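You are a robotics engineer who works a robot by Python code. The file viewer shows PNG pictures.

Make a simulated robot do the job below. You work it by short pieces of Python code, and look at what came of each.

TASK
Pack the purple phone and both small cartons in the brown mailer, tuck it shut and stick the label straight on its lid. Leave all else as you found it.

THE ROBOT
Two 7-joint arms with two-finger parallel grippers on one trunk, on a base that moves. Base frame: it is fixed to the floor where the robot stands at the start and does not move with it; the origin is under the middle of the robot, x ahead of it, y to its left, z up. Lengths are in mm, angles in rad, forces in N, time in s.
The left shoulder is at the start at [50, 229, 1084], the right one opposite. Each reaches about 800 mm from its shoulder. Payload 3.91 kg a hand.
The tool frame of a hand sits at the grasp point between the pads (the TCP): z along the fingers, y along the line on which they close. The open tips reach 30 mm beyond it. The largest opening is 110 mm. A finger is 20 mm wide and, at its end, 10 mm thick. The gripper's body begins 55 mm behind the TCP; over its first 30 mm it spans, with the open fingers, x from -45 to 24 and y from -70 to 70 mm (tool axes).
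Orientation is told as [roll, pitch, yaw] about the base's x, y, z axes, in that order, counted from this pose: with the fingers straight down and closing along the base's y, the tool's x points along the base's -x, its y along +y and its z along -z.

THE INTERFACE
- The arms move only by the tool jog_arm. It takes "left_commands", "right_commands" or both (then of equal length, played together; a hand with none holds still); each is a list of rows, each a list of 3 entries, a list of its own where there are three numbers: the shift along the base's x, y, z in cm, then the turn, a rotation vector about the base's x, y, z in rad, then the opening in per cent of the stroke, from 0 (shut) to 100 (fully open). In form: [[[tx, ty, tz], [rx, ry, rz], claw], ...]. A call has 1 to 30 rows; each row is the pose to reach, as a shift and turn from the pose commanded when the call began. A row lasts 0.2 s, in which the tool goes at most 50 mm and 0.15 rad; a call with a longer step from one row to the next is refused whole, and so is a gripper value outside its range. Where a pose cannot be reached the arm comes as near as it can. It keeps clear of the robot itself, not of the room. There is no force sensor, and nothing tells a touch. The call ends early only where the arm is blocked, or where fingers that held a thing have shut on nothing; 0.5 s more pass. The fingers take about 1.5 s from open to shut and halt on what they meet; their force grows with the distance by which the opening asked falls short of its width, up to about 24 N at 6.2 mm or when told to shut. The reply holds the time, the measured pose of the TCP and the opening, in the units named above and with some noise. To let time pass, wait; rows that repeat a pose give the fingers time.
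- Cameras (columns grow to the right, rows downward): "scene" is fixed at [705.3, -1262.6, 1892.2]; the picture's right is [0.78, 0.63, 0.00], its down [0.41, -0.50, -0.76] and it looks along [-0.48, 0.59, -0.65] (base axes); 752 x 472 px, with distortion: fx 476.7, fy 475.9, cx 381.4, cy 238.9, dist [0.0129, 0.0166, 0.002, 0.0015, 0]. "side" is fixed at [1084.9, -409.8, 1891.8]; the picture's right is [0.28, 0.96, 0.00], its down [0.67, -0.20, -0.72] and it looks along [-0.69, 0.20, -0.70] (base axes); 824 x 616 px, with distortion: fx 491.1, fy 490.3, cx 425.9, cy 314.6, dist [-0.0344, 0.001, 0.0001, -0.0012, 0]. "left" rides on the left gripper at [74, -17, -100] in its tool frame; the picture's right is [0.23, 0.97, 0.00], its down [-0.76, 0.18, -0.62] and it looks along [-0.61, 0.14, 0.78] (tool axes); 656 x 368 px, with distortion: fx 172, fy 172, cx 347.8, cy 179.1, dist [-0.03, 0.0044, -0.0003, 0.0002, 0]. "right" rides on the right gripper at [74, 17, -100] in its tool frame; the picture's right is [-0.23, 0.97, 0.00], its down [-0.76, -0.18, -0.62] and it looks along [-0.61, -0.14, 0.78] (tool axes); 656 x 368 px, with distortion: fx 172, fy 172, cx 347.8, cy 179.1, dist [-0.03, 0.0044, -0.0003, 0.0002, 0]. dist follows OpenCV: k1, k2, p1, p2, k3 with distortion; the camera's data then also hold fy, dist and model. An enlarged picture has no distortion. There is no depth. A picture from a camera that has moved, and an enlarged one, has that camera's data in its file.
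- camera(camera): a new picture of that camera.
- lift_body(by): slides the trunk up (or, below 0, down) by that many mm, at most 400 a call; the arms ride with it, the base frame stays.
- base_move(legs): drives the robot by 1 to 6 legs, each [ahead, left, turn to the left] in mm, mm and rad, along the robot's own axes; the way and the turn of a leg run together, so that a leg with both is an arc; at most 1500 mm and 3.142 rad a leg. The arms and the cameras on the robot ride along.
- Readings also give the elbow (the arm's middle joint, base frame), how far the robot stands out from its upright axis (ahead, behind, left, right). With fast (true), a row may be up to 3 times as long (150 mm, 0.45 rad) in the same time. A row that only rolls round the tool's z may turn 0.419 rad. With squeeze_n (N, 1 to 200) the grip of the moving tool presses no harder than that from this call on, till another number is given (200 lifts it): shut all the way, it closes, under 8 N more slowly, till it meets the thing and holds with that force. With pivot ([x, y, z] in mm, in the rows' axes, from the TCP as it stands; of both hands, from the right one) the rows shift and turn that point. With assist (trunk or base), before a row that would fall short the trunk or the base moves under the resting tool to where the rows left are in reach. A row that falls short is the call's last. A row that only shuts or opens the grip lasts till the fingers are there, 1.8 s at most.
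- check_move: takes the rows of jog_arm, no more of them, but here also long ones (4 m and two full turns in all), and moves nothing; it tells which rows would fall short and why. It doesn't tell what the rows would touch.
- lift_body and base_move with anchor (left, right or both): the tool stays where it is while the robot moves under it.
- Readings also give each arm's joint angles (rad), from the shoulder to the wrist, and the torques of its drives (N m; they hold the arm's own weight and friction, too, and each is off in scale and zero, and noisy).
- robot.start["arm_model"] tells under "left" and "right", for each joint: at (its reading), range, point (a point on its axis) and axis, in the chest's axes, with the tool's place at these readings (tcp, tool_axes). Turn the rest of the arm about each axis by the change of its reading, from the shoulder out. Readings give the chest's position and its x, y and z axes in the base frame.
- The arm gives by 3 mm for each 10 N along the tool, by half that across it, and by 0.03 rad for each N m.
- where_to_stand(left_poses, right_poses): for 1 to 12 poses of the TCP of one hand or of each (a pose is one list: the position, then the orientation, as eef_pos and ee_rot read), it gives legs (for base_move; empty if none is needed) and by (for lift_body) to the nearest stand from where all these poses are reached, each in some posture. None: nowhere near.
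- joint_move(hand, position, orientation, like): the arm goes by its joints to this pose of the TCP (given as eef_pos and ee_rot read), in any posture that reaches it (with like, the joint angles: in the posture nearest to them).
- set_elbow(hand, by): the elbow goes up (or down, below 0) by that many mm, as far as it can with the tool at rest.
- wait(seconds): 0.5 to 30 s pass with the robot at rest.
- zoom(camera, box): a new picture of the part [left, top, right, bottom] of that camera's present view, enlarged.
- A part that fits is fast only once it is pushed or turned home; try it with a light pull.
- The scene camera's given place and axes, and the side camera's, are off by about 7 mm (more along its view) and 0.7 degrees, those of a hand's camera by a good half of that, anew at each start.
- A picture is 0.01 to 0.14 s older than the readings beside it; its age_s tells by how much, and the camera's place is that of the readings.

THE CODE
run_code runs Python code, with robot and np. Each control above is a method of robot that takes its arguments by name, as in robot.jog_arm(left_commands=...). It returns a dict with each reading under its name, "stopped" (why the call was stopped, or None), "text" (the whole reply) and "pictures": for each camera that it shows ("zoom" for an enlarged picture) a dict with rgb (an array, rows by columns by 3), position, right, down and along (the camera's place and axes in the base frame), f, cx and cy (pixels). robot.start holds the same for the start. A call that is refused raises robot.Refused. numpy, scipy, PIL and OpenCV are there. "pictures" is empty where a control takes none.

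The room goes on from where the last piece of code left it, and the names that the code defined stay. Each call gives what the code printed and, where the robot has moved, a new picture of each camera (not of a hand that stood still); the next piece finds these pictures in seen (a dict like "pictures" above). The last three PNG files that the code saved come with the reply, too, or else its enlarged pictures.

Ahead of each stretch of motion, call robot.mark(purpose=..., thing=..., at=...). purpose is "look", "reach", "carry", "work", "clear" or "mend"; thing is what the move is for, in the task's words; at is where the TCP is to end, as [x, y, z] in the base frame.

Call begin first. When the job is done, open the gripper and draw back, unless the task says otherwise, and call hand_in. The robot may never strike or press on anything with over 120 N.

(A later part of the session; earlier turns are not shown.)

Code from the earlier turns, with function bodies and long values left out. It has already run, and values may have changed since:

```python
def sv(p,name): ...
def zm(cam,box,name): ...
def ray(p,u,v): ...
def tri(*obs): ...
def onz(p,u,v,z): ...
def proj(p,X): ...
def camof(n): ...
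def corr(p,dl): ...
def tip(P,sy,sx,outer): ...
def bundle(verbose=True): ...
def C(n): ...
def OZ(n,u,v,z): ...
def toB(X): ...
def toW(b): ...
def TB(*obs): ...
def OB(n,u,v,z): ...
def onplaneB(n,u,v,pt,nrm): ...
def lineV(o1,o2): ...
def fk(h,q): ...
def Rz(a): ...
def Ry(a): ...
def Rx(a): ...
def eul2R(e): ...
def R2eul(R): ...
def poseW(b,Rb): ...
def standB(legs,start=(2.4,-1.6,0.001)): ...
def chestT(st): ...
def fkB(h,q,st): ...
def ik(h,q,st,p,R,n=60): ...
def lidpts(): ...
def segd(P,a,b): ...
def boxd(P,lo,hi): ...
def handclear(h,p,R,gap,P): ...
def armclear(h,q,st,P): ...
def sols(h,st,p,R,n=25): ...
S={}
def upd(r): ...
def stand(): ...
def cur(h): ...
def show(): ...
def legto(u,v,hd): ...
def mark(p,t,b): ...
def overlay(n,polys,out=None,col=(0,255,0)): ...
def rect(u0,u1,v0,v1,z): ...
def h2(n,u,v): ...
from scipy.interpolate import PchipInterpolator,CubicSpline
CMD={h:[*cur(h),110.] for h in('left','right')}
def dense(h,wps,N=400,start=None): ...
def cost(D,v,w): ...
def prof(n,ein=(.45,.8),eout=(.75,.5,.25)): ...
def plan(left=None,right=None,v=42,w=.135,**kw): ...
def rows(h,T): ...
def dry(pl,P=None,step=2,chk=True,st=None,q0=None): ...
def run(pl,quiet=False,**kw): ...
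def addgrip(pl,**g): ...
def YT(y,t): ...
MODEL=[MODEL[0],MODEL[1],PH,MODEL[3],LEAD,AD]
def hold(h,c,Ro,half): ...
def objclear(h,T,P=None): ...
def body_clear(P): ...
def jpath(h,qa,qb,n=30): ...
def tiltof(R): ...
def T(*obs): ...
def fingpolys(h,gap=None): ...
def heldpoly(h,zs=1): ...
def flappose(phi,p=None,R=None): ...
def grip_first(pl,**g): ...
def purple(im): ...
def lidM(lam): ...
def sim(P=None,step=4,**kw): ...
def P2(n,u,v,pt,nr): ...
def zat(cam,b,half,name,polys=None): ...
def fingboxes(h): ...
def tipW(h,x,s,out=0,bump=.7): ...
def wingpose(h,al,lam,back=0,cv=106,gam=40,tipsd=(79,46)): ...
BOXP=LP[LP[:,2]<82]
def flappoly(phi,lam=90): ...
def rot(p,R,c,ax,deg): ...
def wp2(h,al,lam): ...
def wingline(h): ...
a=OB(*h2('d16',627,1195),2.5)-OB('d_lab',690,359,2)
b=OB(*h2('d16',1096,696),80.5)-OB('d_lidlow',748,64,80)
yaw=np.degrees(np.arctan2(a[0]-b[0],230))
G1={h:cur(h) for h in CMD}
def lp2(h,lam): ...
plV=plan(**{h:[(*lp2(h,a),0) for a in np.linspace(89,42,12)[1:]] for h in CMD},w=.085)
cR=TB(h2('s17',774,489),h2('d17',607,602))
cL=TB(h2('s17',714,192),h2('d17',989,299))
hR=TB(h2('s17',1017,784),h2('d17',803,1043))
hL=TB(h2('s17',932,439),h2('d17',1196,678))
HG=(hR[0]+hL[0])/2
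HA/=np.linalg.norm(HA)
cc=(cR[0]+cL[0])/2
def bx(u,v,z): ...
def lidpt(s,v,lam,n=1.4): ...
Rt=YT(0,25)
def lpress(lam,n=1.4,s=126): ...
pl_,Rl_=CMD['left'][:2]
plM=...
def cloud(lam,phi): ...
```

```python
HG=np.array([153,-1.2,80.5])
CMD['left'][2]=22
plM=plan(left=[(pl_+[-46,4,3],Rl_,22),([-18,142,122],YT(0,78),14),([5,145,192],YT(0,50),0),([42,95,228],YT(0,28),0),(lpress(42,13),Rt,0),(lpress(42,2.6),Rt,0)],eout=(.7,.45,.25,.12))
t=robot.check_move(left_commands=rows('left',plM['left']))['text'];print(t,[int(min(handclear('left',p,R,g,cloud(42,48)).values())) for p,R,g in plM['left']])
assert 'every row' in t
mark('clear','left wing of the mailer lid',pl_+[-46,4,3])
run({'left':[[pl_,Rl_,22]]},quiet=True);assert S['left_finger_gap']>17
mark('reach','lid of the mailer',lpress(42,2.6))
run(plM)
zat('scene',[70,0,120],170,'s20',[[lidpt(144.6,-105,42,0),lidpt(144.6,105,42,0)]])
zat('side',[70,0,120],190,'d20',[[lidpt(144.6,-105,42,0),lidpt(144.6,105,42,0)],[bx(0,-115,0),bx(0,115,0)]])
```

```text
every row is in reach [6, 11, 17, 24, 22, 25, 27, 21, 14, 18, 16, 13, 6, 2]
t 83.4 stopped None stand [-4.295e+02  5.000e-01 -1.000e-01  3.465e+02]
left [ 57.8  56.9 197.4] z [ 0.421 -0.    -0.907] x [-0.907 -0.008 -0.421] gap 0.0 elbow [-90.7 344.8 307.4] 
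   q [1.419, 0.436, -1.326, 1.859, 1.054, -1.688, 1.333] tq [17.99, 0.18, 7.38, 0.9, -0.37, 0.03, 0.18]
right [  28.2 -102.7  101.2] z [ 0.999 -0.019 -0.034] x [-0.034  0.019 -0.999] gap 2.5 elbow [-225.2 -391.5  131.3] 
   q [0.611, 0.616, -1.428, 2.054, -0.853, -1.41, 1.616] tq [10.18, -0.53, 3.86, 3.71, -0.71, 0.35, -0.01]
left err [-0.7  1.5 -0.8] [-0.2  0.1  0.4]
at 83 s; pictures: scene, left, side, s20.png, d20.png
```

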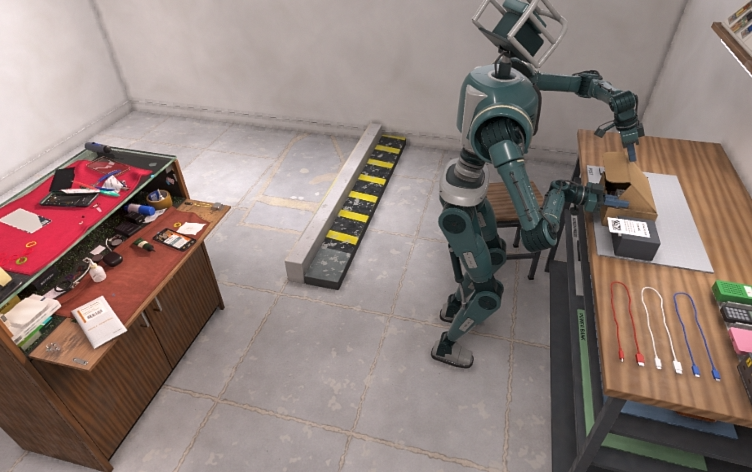

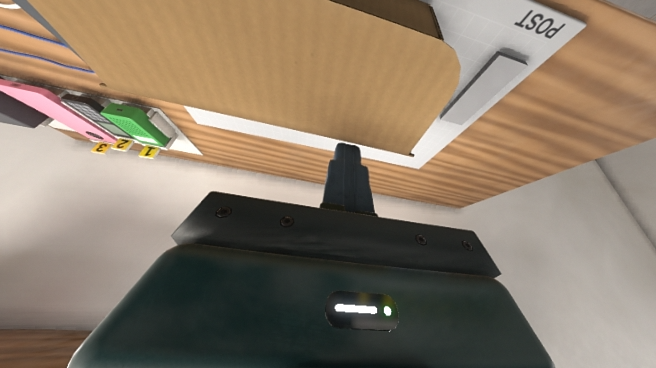

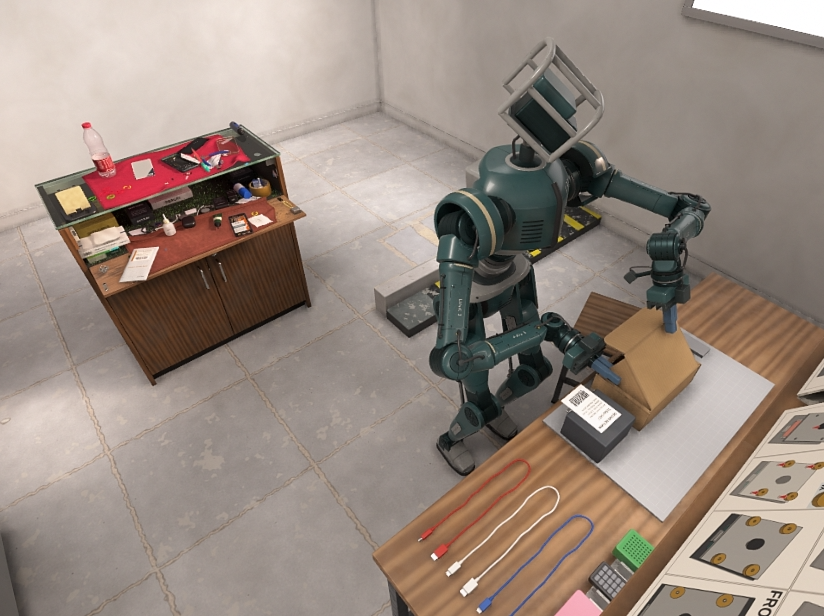

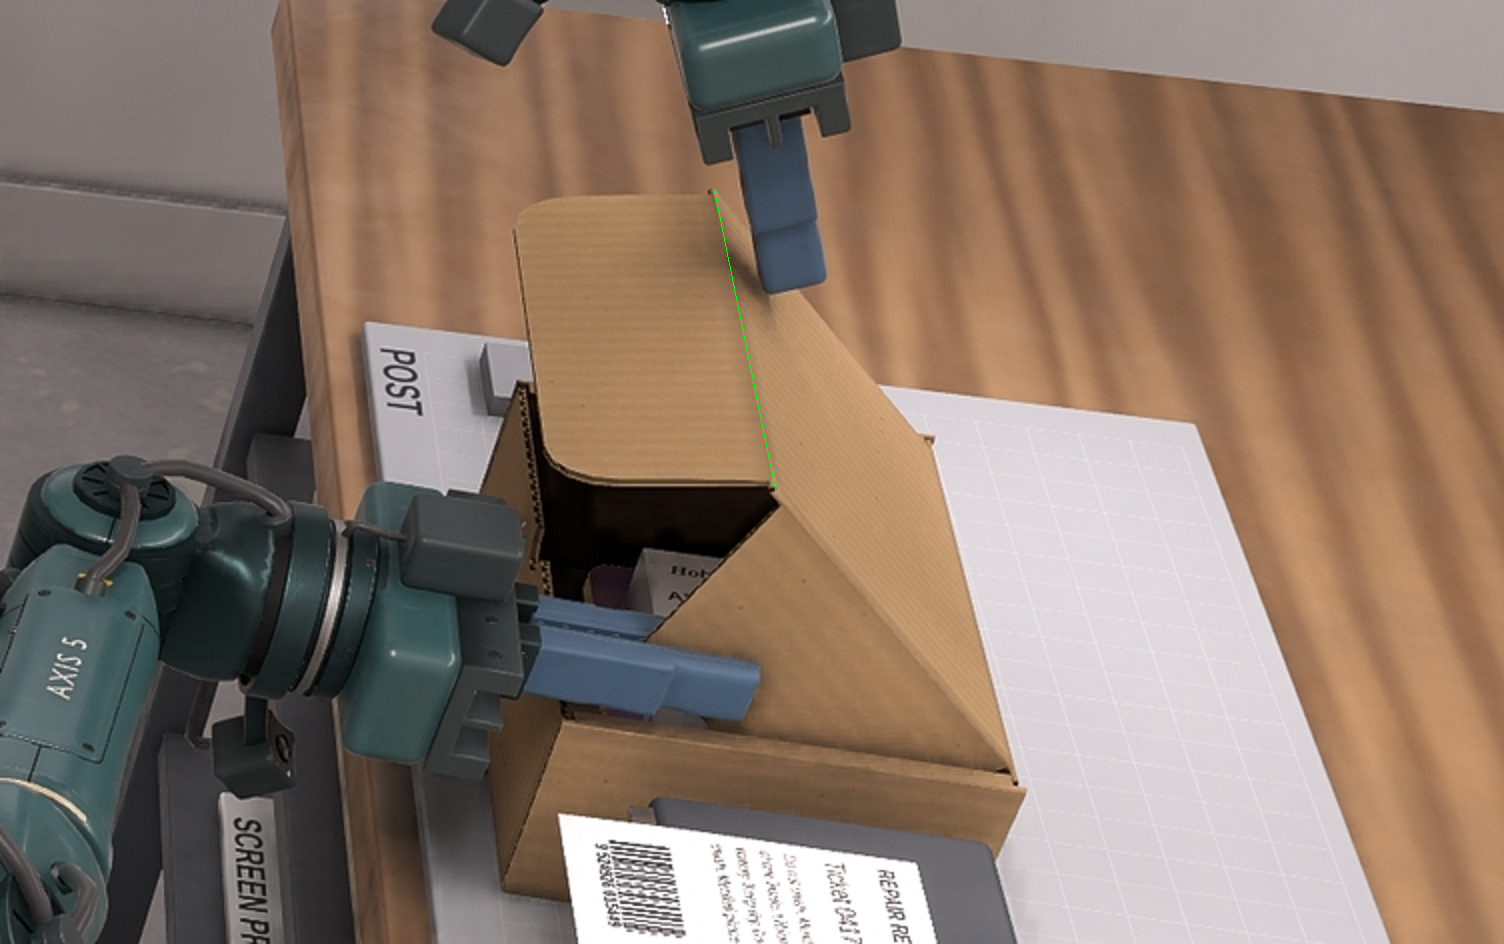

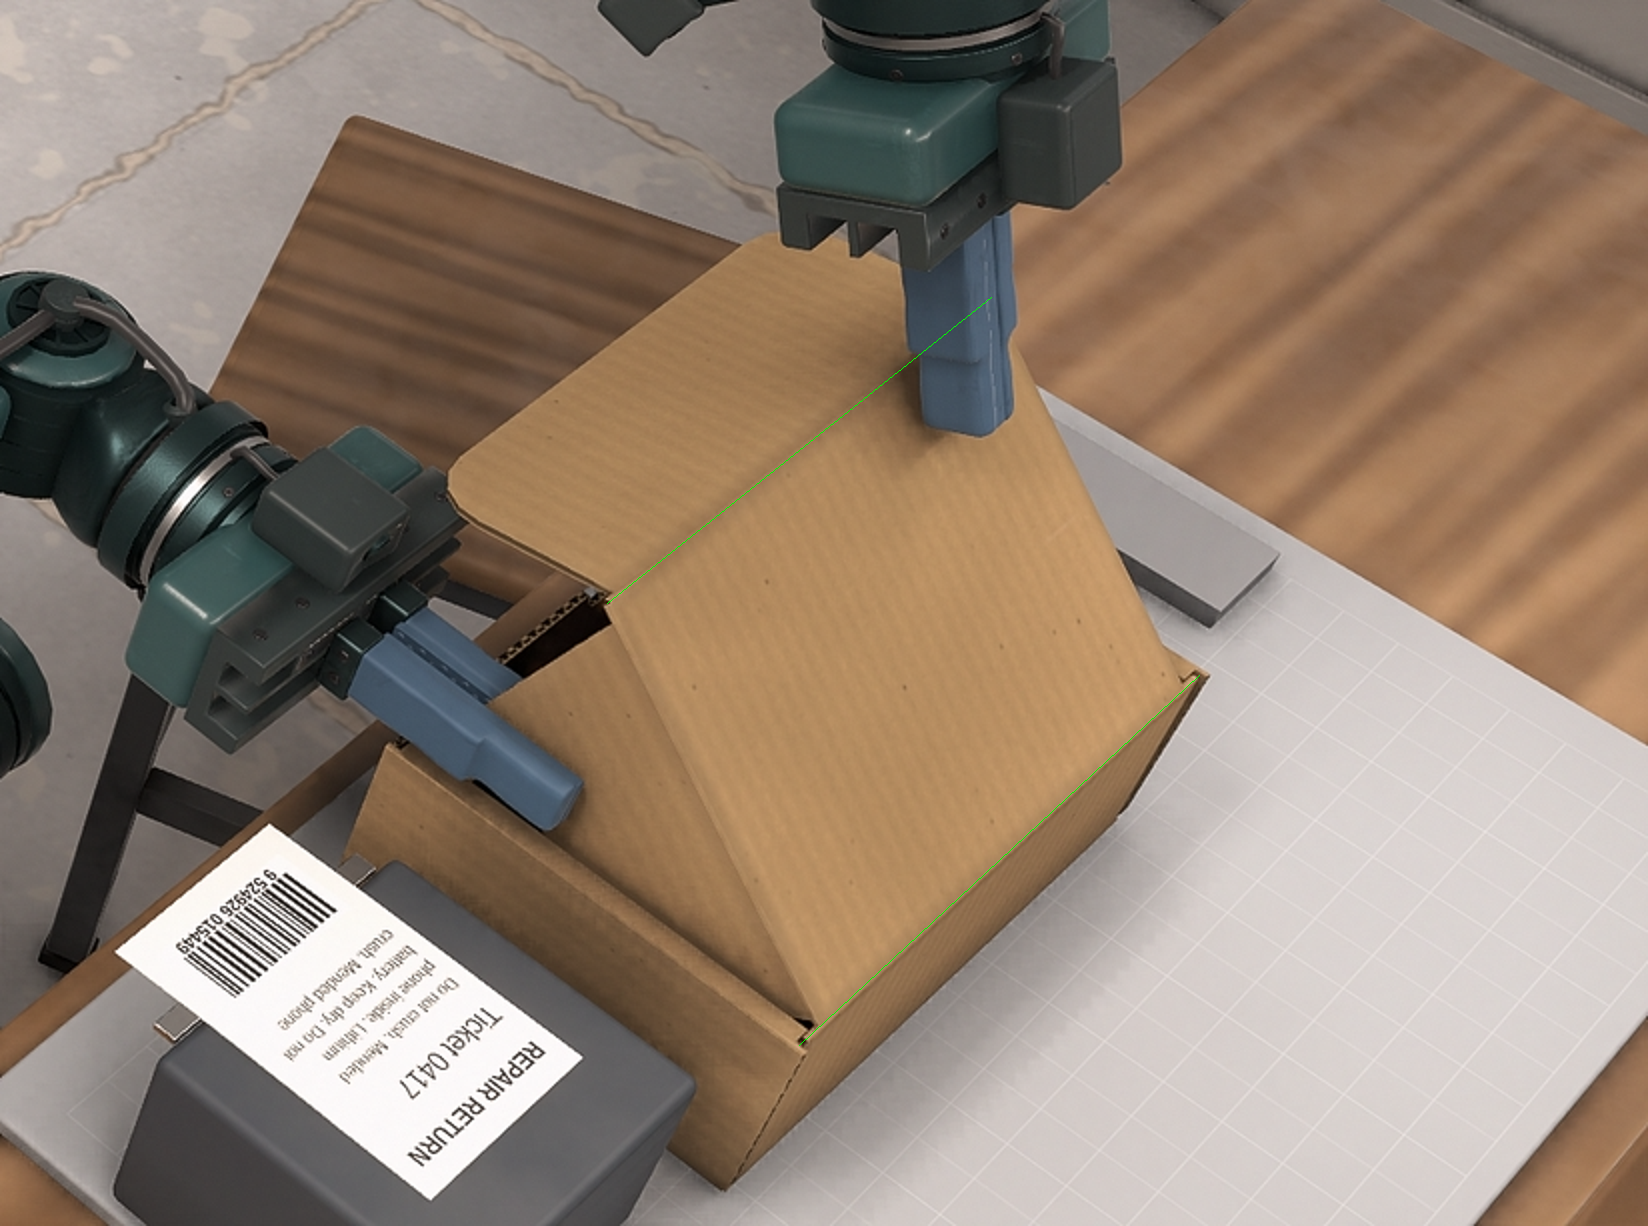

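```python
def flappt(r,v,lam,phi,n=1.4):
    a=np.radians(phi);return lidpt(144.4+r*np.cos(a)+n*np.sin(a),v,lam,-r*np.sin(a)+n*np.cos(a))
def rpush(lam,phi,n=1.4,r=50):
    psi=phi-lam;R=YT(-1,np.interp(psi,[4,77],[62,87]));return flappt(r,-45,lam,phi,n)-R@np.array([10,0,30.]),R
sav={h:list(CMD[h]) for h in CMD}
pr_,Rr_=CMD['right'][:2];CMD['right'][2]=22
plN=plan(right=[(pr_+[-46,-4,3],Rr_,22),([-22,-142,128],YT(0,82),14),([-24,-140,190],YT(0,68),0),([-26,-95,214],YT(-1,62),0),(*rpush(42,46,12),0)])
qs=dry(plN,P=cloud(42.5,46),step=1);CMD['right']=plN['right'][-1]
def tuckrows(keys,n):
    k=np.array(keys,float);pts=np.array([rpush(*x)[0] for x in k]);t=np.r_[0,np.cumsum(np.linalg.norm(np.diff(pts,axis=0),axis=1))]
    f=np.cumsum(prof(n));X=PchipInterpolator(t,k)(f/f[-1]*t[-1])
    return {'left':[[lpress(x[0],np.interp(x[0],[38,42],[1.8,2.6])),Rt,0] for x in X],'right':[[*rpush(*x),0] for x in X]}
plO=tuckrows([(42,46,12),(41.8,47,1.4),(39,75,1.4),(35,98,1.4),(32,109.5,1.4)],15)
dry(plO,P=BOXP+[4,0,0],q0=qs,chk=False,step=3)
def handpts(h,p,R):
    s=-1 if h=='left' else 1
    L=[[x,y,z] for x in(-25,25) for y in np.linspace(-62,62,7) for z in(-52,-100)]+[[-46,y,z] for y in(-20,20) for z in(-55,-100)]+[[80+a,s*18+b,-108+c] for a in(-16,16) for b in(-16,16) for c in(-16,16)]+[[0,0,z] for z in(-30,0,30)]
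    return p+np.array(L)@R.T
print('hand-hand',[int(min(handclear('right',b[0],b[1],0,handpts('left',a[0],a[1])).values())) for a,b in zip(plO['left'],plO['right'])])
CMD.update(sav)
```

```text
right 9 rows
  0 [  11 -103  102] q [ 0.58  0.62 -1.45  2.1  -0.89 -1.46  1.6 ] e0 el [-233 -393  128] arm 131 {'body': 31, 'wrist': 61, 'cam': 84, 'fing': 8}
  1 [ -18 -110  106] q [ 0.54  0.66 -1.47  2.19 -0.93 -1.51  1.58] e0 el [-246 -403  128] arm 156 {'body': 51, 'wrist': 83, 'cam': 113, 'fing': 12}
  2 [ -22 -142  128] q [ 0.58  0.81 -1.42  2.35 -0.75 -1.48  1.52] e0 el [-253 -440  157] arm 154 {'body': 46, 'wrist': 80, 'cam': 117, 'fing': 22}
  3 [ -23 -141  161] q [ 0.65  0.8  -1.32  2.48 -0.46 -1.57  1.37] e0 el [-236 -437  167] arm 153 {'body': 46, 'wrist': 75, 'cam': 106, 'fing': 24}
  4 [ -24 -139  194] q [ 0.82  0.72 -1.25  2.48 -0.13 -1.72  1.31] e18 el [-195 -418  184] arm 147 {'body': 58, 'wrist': 86, 'cam': 108, 'fing': 24}
  5 [ -26 -104  213] q [ 0.89  0.53 -1.18  2.48  0.01 -1.94  1.25] e5 el [-160 -370  179] arm 158 {'body': 70, 'wrist': 95, 'cam': 113, 'fing': 14}
  6 [-27 -73 214] q [ 0.7   0.33 -1.05  2.44 -0.2  -1.98  1.  ] e0 el [-180 -312  124] arm 148 {'body': 72, 'wrist': 97, 'cam': 114, 'fing': 15}
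  7 [-27 -53 211] q [ 0.64  0.22 -1.05  2.39 -0.3  -1.97  0.93] e0 el [-188 -281  108] arm 142 {'body': 71, 'wrist': 96, 'cam': 114, 'fing': 13}
  8 [-28 -43 209] q [ 0.65  0.2  -1.07  2.37 -0.32 -1.98  0.94] e0 el [-187 -273  107] arm 139 {'body': 70, 'wrist': 95, 'cam': 114, 'fing': 10}
right hand would fall short: row 5, 6 (row 5: joint 4 at its end (1 is at the shoulder); short by 20.0 mm and 0.07 rad; another posture of the arm reaches the last pose; with assist the robot looks for a place from which the rows are in reach)
left 15 rows
  2 [ 58  55 198] q [ 1.42  0.43 -1.33  1.86  1.06 -1.69  1.33] e0 el [-92 341 308] arm 237 {'body': 152, 'wrist': 178, 'cam': 173, 'fing': 95}
  5 [ 55  55 195] q [ 1.42  0.44 -1.33  1.87  1.05 -1.69  1.34] e0 el [-93 342 307] arm 235 {'body': 149, 'wrist': 175, 'cam': 171, 'fing': 92}
  8 [ 52  56 190] q [ 1.41  0.44 -1.34  1.88  1.04 -1.69  1.35] e0 el [-93 343 304] arm 232 {'body': 145, 'wrist': 171, 'cam': 168, 'fing': 88}
  11 [ 47  56 184] q [ 1.4   0.44 -1.34  1.9   1.03 -1.69  1.36] e0 el [-94 345 301] arm 228 {'body': 139, 'wrist': 165, 'cam': 164, 'fing': 83}
  14 [ 44  56 180] q [ 1.39  0.45 -1.35  1.91  1.03 -1.68  1.37] e0 el [-95 346 299] arm 225 {'body': 135, 'wrist': 161, 'cam': 162, 'fing': 79}
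right 15 rows
  2 [-28 -43 195] q [ 0.62  0.23 -1.1   2.36 -0.36 -1.93  0.97] e0 el [-195 -282  102] arm 193 {'body': 145, 'wrist': 171, 'cam': 169, 'fing': 93}
  5 [-29 -43 172] q [ 0.57  0.31 -1.22  2.33 -0.52 -1.79  1.07] e0 el [-212 -305   97] arm 198 {'body': 123, 'wrist': 150, 'cam': 151, 'fing': 73}
  8 [-24 -43 150] q [ 0.54  0.37 -1.31  2.26 -0.69 -1.66  1.19] e0 el [-224 -324   95] arm 195 {'body': 100, 'wrist': 127, 'cam': 133, 'fing': 53}
  11 [-17 -43 130] q [ 0.52  0.41 -1.38  2.16 -0.85 -1.57  1.33] e0 el [-232 -334   95] arm 184 {'body': 79, 'wrist': 106, 'cam': 117, 'fing': 37}
  14 [-12 -43 120] q [ 0.51  0.42 -1.4   2.1  -0.92 -1.53  1.39] e0 el [-234 -337   95] arm 174 {'body': 69, 'wrist': 96, 'cam': 107, 'fing': 29}
hand-hand [1, 1, 1, 3, 11, 21, 29, 37, 44, 51, 57, 61, 65, 67, 68]
at 83 s; pictures: scene, side
```

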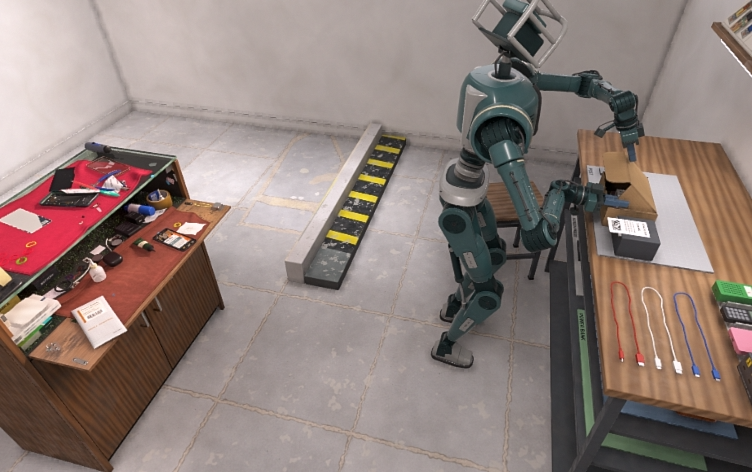

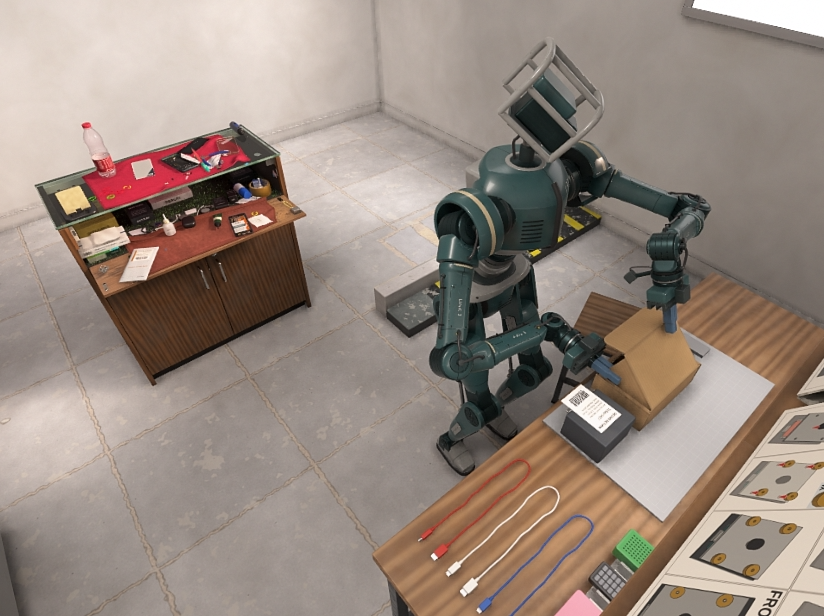

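```python
def rpush(lam,phi,n=1.4,r=50):
    psi=phi-lam;R=YT(-1,np.interp(psi,[8,77],[78,87]));return flappt(r,-68,lam,phi,n)-R@np.array([10,0,30.]),R
def lrow(l): return [lpress(l,np.interp(l,[38,42],[2.0,2.6])),Rt,0]
def tuckrows(keys,n,**kw):
    k=np.array(keys,float);pts=np.array([rpush(*x)[0] for x in k]);t=np.r_[0,np.cumsum(np.linalg.norm(np.diff(pts,axis=0),axis=1))]
    f=np.cumsum(prof(n,**kw));X=PchipInterpolator(t,k)(f/f[-1]*t[-1])
    return {'left':[lrow(x[0]) for x in X],'right':[[*rpush(*x),0] for x in X]}
sav={h:list(CMD[h]) for h in CMD}
CMD['right'][2]=22
plN=plan(right=[(pr_+[-44,-6,3],Rr_,22),([-12,-140,122],YT(0,86),12),([-10,-140,165],YT(0,82),0),([-20,-112,190],YT(-1,78),0),(*rpush(38,46,12),0)],v=32)
n=len(plN['right']);plN['left']=[lrow(l) for l in np.interp(np.arange(n),[2,6],[42,38])]
qs=dry(plN,P=cloud(38,46),step=2)
print([int(min(handclear('right',p,R,g,cloud(l,46)).values())) for (p,R,g),l in zip(plN['right'],np.interp(np.arange(n),[2,6],[42,38]))])
for h in CMD:CMD[h]=plN[h][-1]
plO=tuckrows([(38,46,12),(38,47,1.4),(37,75,1.4),(34.5,98,1.4),(32,109.5,1.4)],14)
dry({'right':plO['right']},P=BOXP+[4,0,0],q0=qs,chk=False,step=3)
print('hand-hand',[int(min(handclear('right',b[0],b[1],0,handpts('left',a[0],a[1])).values())) for a,b in zip(plO['left'],plO['right'])])
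CMD.update(sav)
```

```text
right 10 rows
  1 [  -6 -105  102] q [ 0.56  0.64 -1.46  2.14 -0.92 -1.49  1.59] e0 el [-240 -397  126] arm 135 {'body': 30, 'wrist': 61, 'cam': 101, 'fing': 10}
  3 [ -11 -140  130] q [ 0.59  0.8  -1.43  2.31 -0.79 -1.45  1.54] e0 el [-249 -437  156] arm 137 {'body': 28, 'wrist': 62, 'cam': 97, 'fing': 18}
  5 [ -14 -129  182] q [ 0.69  0.73 -1.32  2.46 -0.52 -1.6   1.34] e0 el [-221 -422  162] arm 143 {'body': 37, 'wrist': 66, 'cam': 85, 'fing': 14}
  7 [-32 -85 190] q [ 0.71  0.52 -1.36  2.44 -0.56 -1.78  1.25] e0 el [-196 -367  138] arm 155 {'body': 57, 'wrist': 82, 'cam': 101, 'fing': 10}
  9 [-40 -66 190] q [ 0.71  0.44 -1.39  2.41 -0.6  -1.83  1.22] e0 el [-190 -344  129] arm 156 {'body': 66, 'wrist': 91, 'cam': 110, 'fing': 12}
left 10 rows
  1 [ 58  55 198] q [ 1.42  0.43 -1.33  1.85  1.06 -1.69  1.33] e0 el [-92 341 309] arm 157 {'body': 65, 'wrist': 91, 'cam': 86, 'fing': 10}
  3 [ 57  55 196] q [ 1.42  0.43 -1.33  1.86  1.06 -1.69  1.33] e0 el [-92 342 308] arm 156 {'body': 64, 'wrist': 90, 'cam': 85, 'fing': 8}
  5 [ 54  55 193] q [ 1.41  0.44 -1.33  1.87  1.05 -1.69  1.34] e0 el [-93 343 306] arm 153 {'body': 61, 'wrist': 87, 'cam': 83, 'fing': 4}
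  7 [ 52  55 191] q [ 1.41  0.44 -1.33  1.88  1.05 -1.69  1.35] e0 el [-93 343 305] arm 152 {'body': 59, 'wrist': 86, 'cam': 82, 'fing': 2}
  9 [ 52  55 191] q [ 1.41  0.44 -1.33  1.88  1.05 -1.69  1.35] e0 el [-93 343 305] arm 152 {'body': 59, 'wrist': 86, 'cam': 82, 'fing': 2}
every row is in reach
[8, 10, 6, 17, 24, 14, 8, 10, 11, 12]
right 14 rows
  2 [-39 -66 178] q [ 0.69  0.46 -1.42  2.39 -0.62 -1.8   1.26] e0 el [-195 -348  127] arm 208 {'body': 127, 'wrist': 154, 'cam': 150, 'fing': 83}
  5 [-34 -66 157] q [ 0.66  0.49 -1.47  2.32 -0.71 -1.73  1.33] e0 el [-204 -356  125] arm 201 {'body': 109, 'wrist': 136, 'cam': 138, 'fing': 63}
  8 [-25 -66 139] q [ 0.65  0.51 -1.5   2.25 -0.78 -1.67  1.41] e0 el [-209 -362  124] arm 190 {'body': 90, 'wrist': 117, 'cam': 126, 'fing': 45}
  11 [-15 -66 124] q [ 0.65  0.51 -1.53  2.17 -0.84 -1.62  1.48] e0 el [-211 -363  124] arm 178 {'body': 74, 'wrist': 101, 'cam': 111, 'fing': 32}
  13 [-12 -66 120] q [ 0.65  0.51 -1.53  2.15 -0.85 -1.6   1.5 ] e0 el [-211 -364  123] arm 174 {'body': 69, 'wrist': 96, 'cam': 108, 'fing': 29}
hand-hand [28, 31, 33, 37, 43, 49, 55, 60, 64, 69, 73, 75, 77, 78]
at 83 s; pictures: scene, side
```

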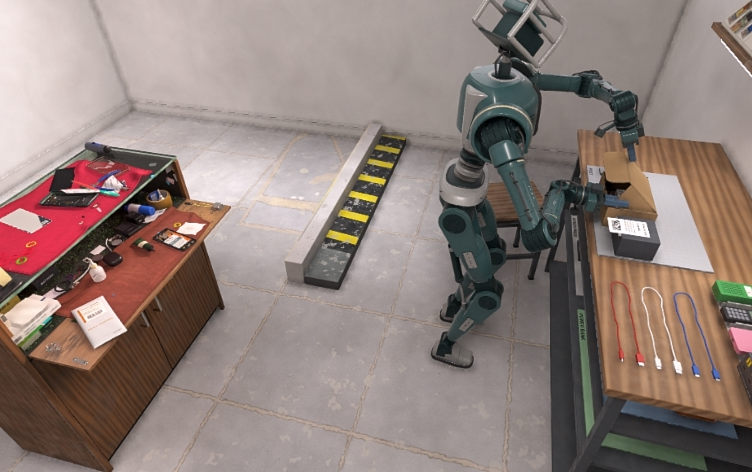

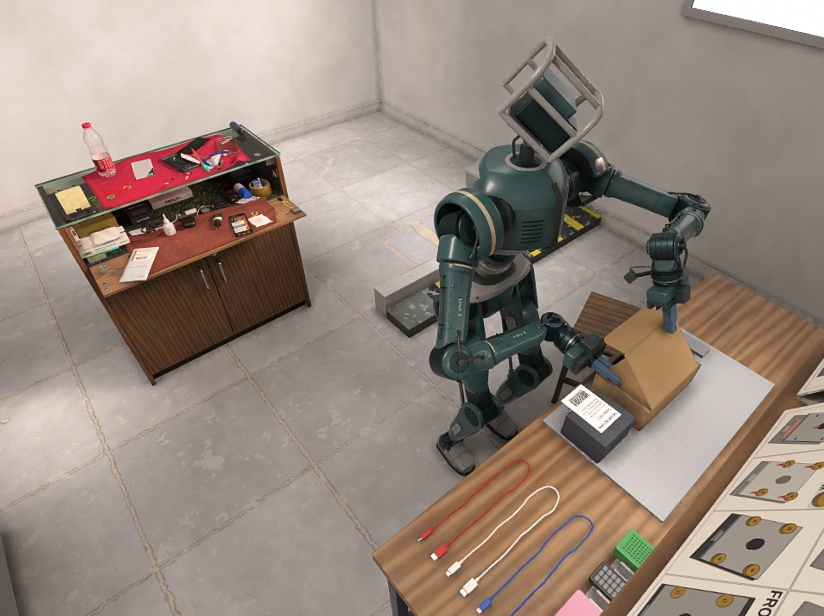

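```python
VP=-60
def rpush(lam,phi,n=1.4,r=50):
    psi=phi-lam;R=YT(-1,np.interp(psi,[8,77],[80,87]));return flappt(r,VP,lam,phi,n)-R@np.array([10,0,30.]),R
CMD['right'][2]=22
plN=plan(right=[(pr_+[-48,-3,3],Rr_,22),([-12,-144,122],YT(0,87),12),([-8,-144,168],YT(0,84),0),([-18,-114,193],YT(-1,80),0),(*rpush(38,46,12),0)],v=30)
n=len(plN['right']);plN['left']=[lrow(l) for l in np.interp(np.arange(n),[2,6],[42,38])]
t=robot.check_move(**{h+'_commands':rows(h,plN[h]) for h in CMD})['text']
print(t,[int(min(handclear('right',p,R,g,cloud(l,46)).values())) for (p,R,g),l in zip(plN['right'],np.interp(np.arange(n),[2,6],[42,38]))]);assert 'every row' in t
mark('clear','right wing of the mailer lid',pr_+[-48,-3,3])
run({'right':[[pr_,Rr_,22]]},quiet=True);assert S['right_finger_gap']>17
mark('reach','tuck flap of the mailer',rpush(38,46,12)[0])
run(plN)
def boxpolys(lam,phi):
    return [[lidpt(144.4,-105,lam,0),lidpt(144.4,105,lam,0)],[bx(0,-115,0),bx(0,115,0)],[bx(0,-116.5,-.5),bx(-148,-116.5,-.5),bx(-148,116.5,-.5)],[flappt(r,v,lam,phi,0) for v,r in[(-102,0),(-101,51),(-94,63.5),(-85,68.5),(85,68.5),(94,63.5),(101,51),(102,0)]]]
zat('scene',[60,0,120],150,'s21',boxpolys(38,46))
zat('side',[60,0,120],170,'d21',boxpolys(38,46))
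```

```text
every row is in reach [8, 9, 9, 17, 24, 27, 12, 12, 13, 12, 12]
t 86.9 stopped None stand [-4.306e+02  7.000e-01 -1.000e-01  3.466e+02]
left [ 53.5  56.7 191.7] z [ 0.423 -0.003 -0.906] x [-0.906 -0.007 -0.423] gap 0.0 elbow [-94.4 348.1 308. ] 
   q [1.421, 0.443, -1.346, 1.878, 1.054, -1.677, 1.354] tq [17.72, -0.46, 7.05, 0.78, -0.08, -0.13, 0.14]
right [-41.5 -58.2 187.2] z [ 0.985 -0.003 -0.173] x [-0.173  0.003 -0.985] gap 0.2 elbow [-197.2 -339.4  120.3] 
   q [0.677, 0.426, -1.405, 2.389, -0.661, -1.792, 1.218] tq [10.91, -1.11, 4.55, 2.72, -1.18, 0.4, -0.03]
right err [-0.7 -0.4 -2.2] [ 0.1 -0.   0.8]
left err [1.2 1.2 0.6] [-0.3 -0.   0.3]
at 87 s; pictures: scene, right, left, side, s21.png, d21.png
```

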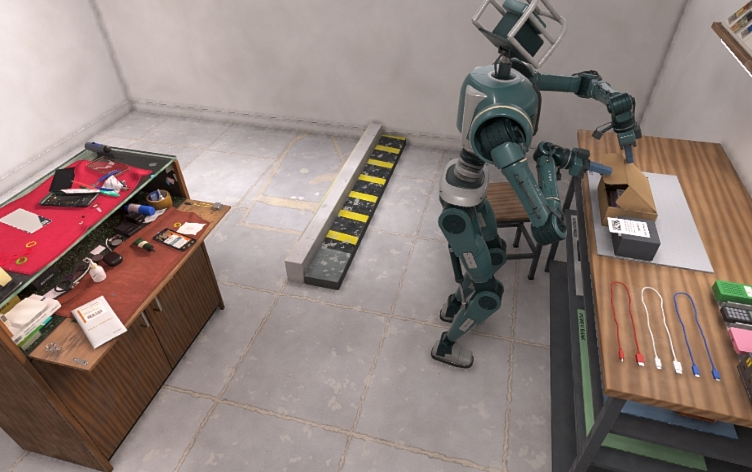

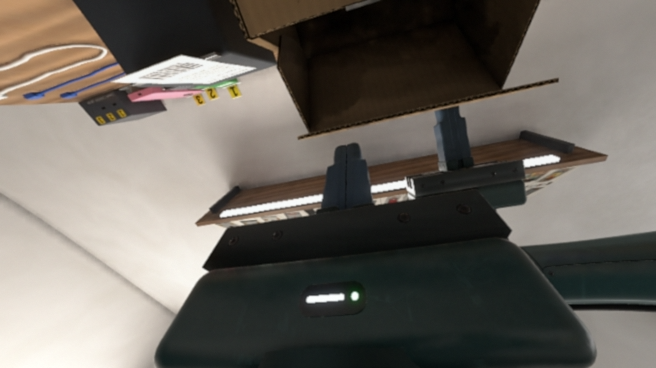

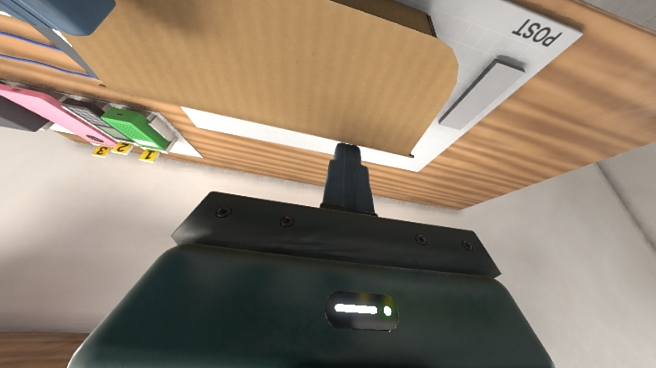

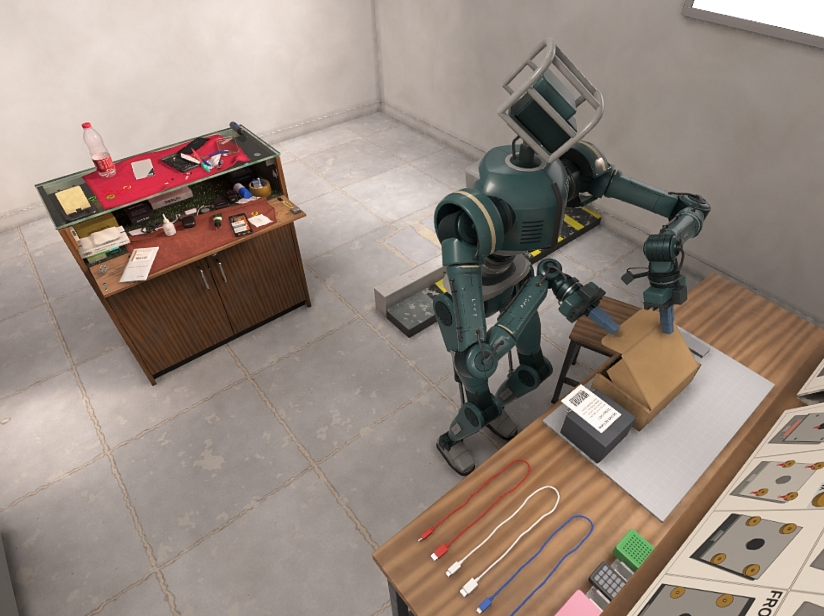

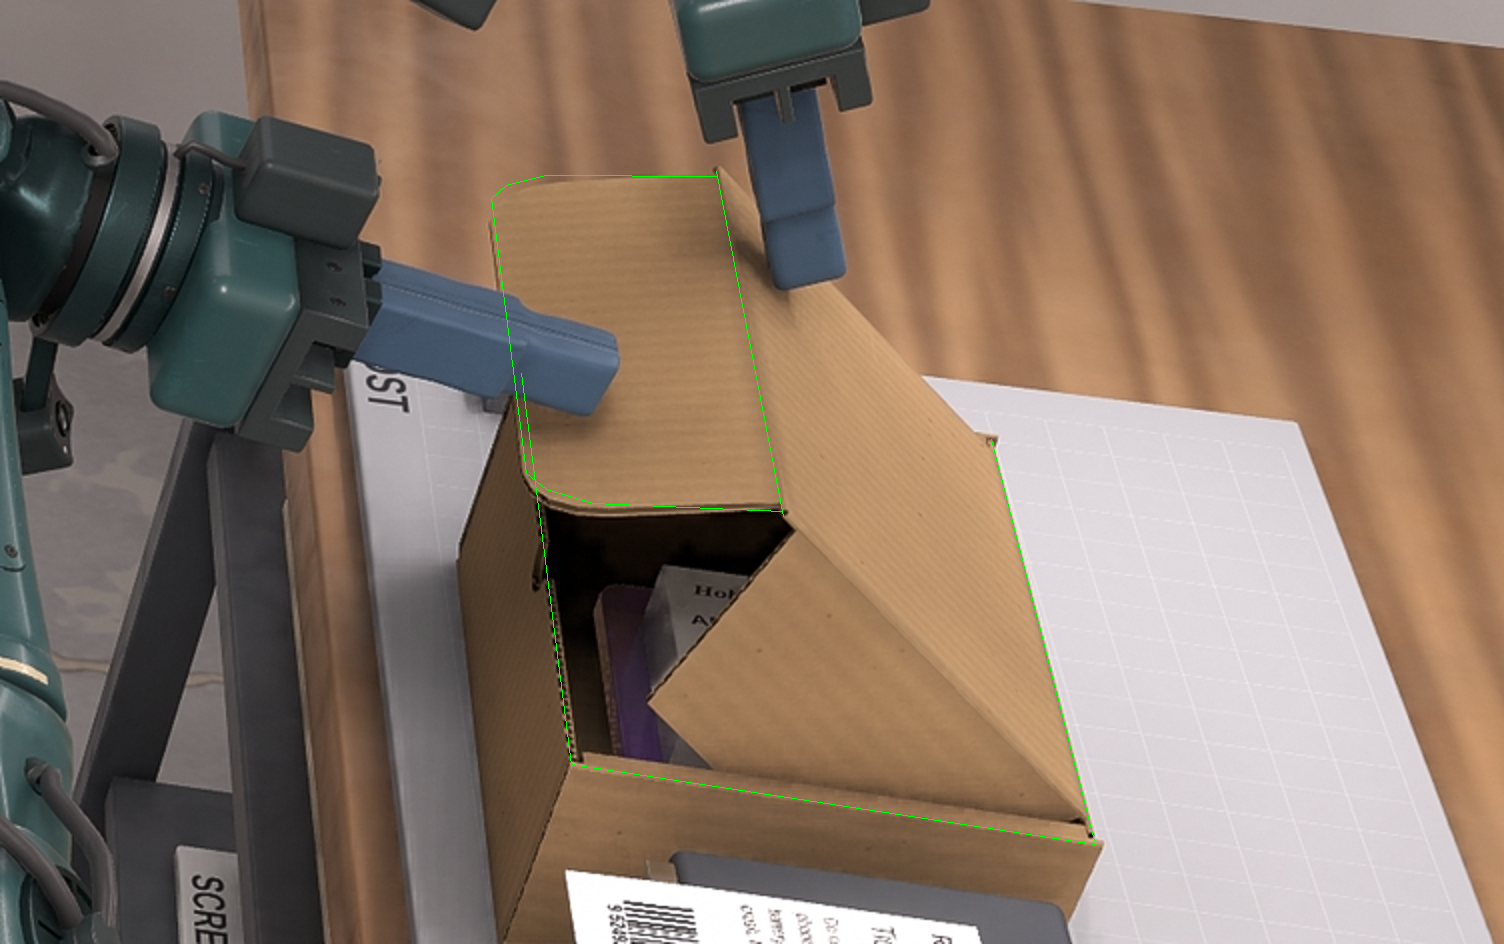

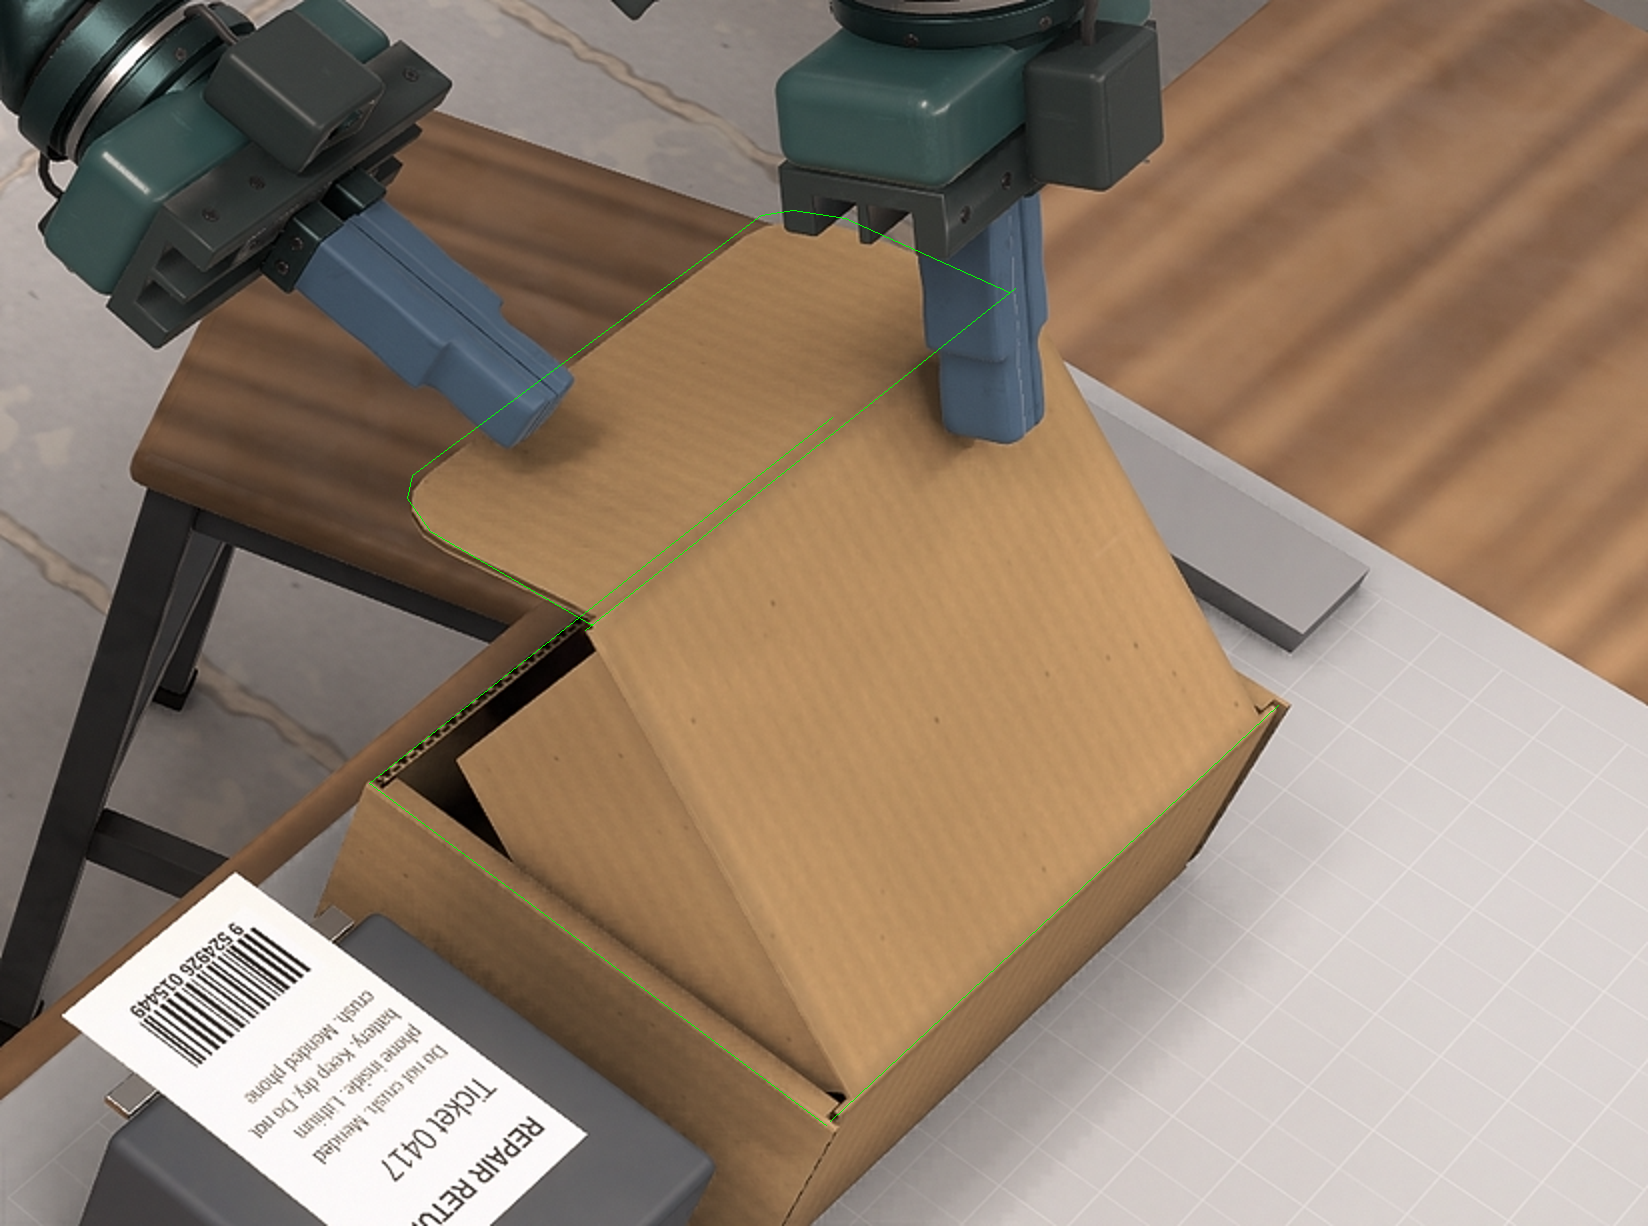

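```python
CMD['right'][0]=CMD['right'][0]+[-.4,0,-1.0]
plO=tuckrows([(38,47,11),(38,49,1.4),(37,75,1.4),(34.5,98,1.2),(32,109.5,1.0)],14)
mark('work','tuck flap of the mailer',rpush(23,106)[0])
run(plO)
zat('scene',[50,0,110],130,'s22',boxpolys(32,109.5))
zat('side',[50,0,110],160,'d22',boxpolys(32,109.5))
zm('right',[180,20,656,230],'r22');overlay('r22',boxpolys(32,109.5))
```

```text
t 90.0 stopped None stand [-4.316e+02  1.000e-01 -1.000e-01  3.470e+02]
left [ 45.6  56.6 180.5] z [ 0.423 -0.004 -0.906] x [-0.906 -0.005 -0.423] gap 0.0 elbow [-96.6 345.1 301.3] 
   q [1.396, 0.452, -1.36, 1.911, 1.031, -1.672, 1.379] tq [17.17, -0.57, 7.38, 0.7, -0.29, -0.07, 0.15]
right [-12.5 -59.2 119. ] z [ 0.998 -0.007 -0.06 ] x [-0.06  -0.001 -0.998] gap 0.2 elbow [-214.8 -356.6  118. ] 
   q [0.618, 0.49, -1.501, 2.135, -0.859, -1.58, 1.473] tq [11.09, -0.23, 4.5, 1.79, -0.44, 0.16, -0.1]
left err [1.  1.  0.1] [-0.3 -0.   0.2]
right err [-0.8 -0.8 -1. ] [-0.1  0.4  0.6]
at 90 s; pictures: scene, right, left, side, s22.png, d22.png, r22.png
```

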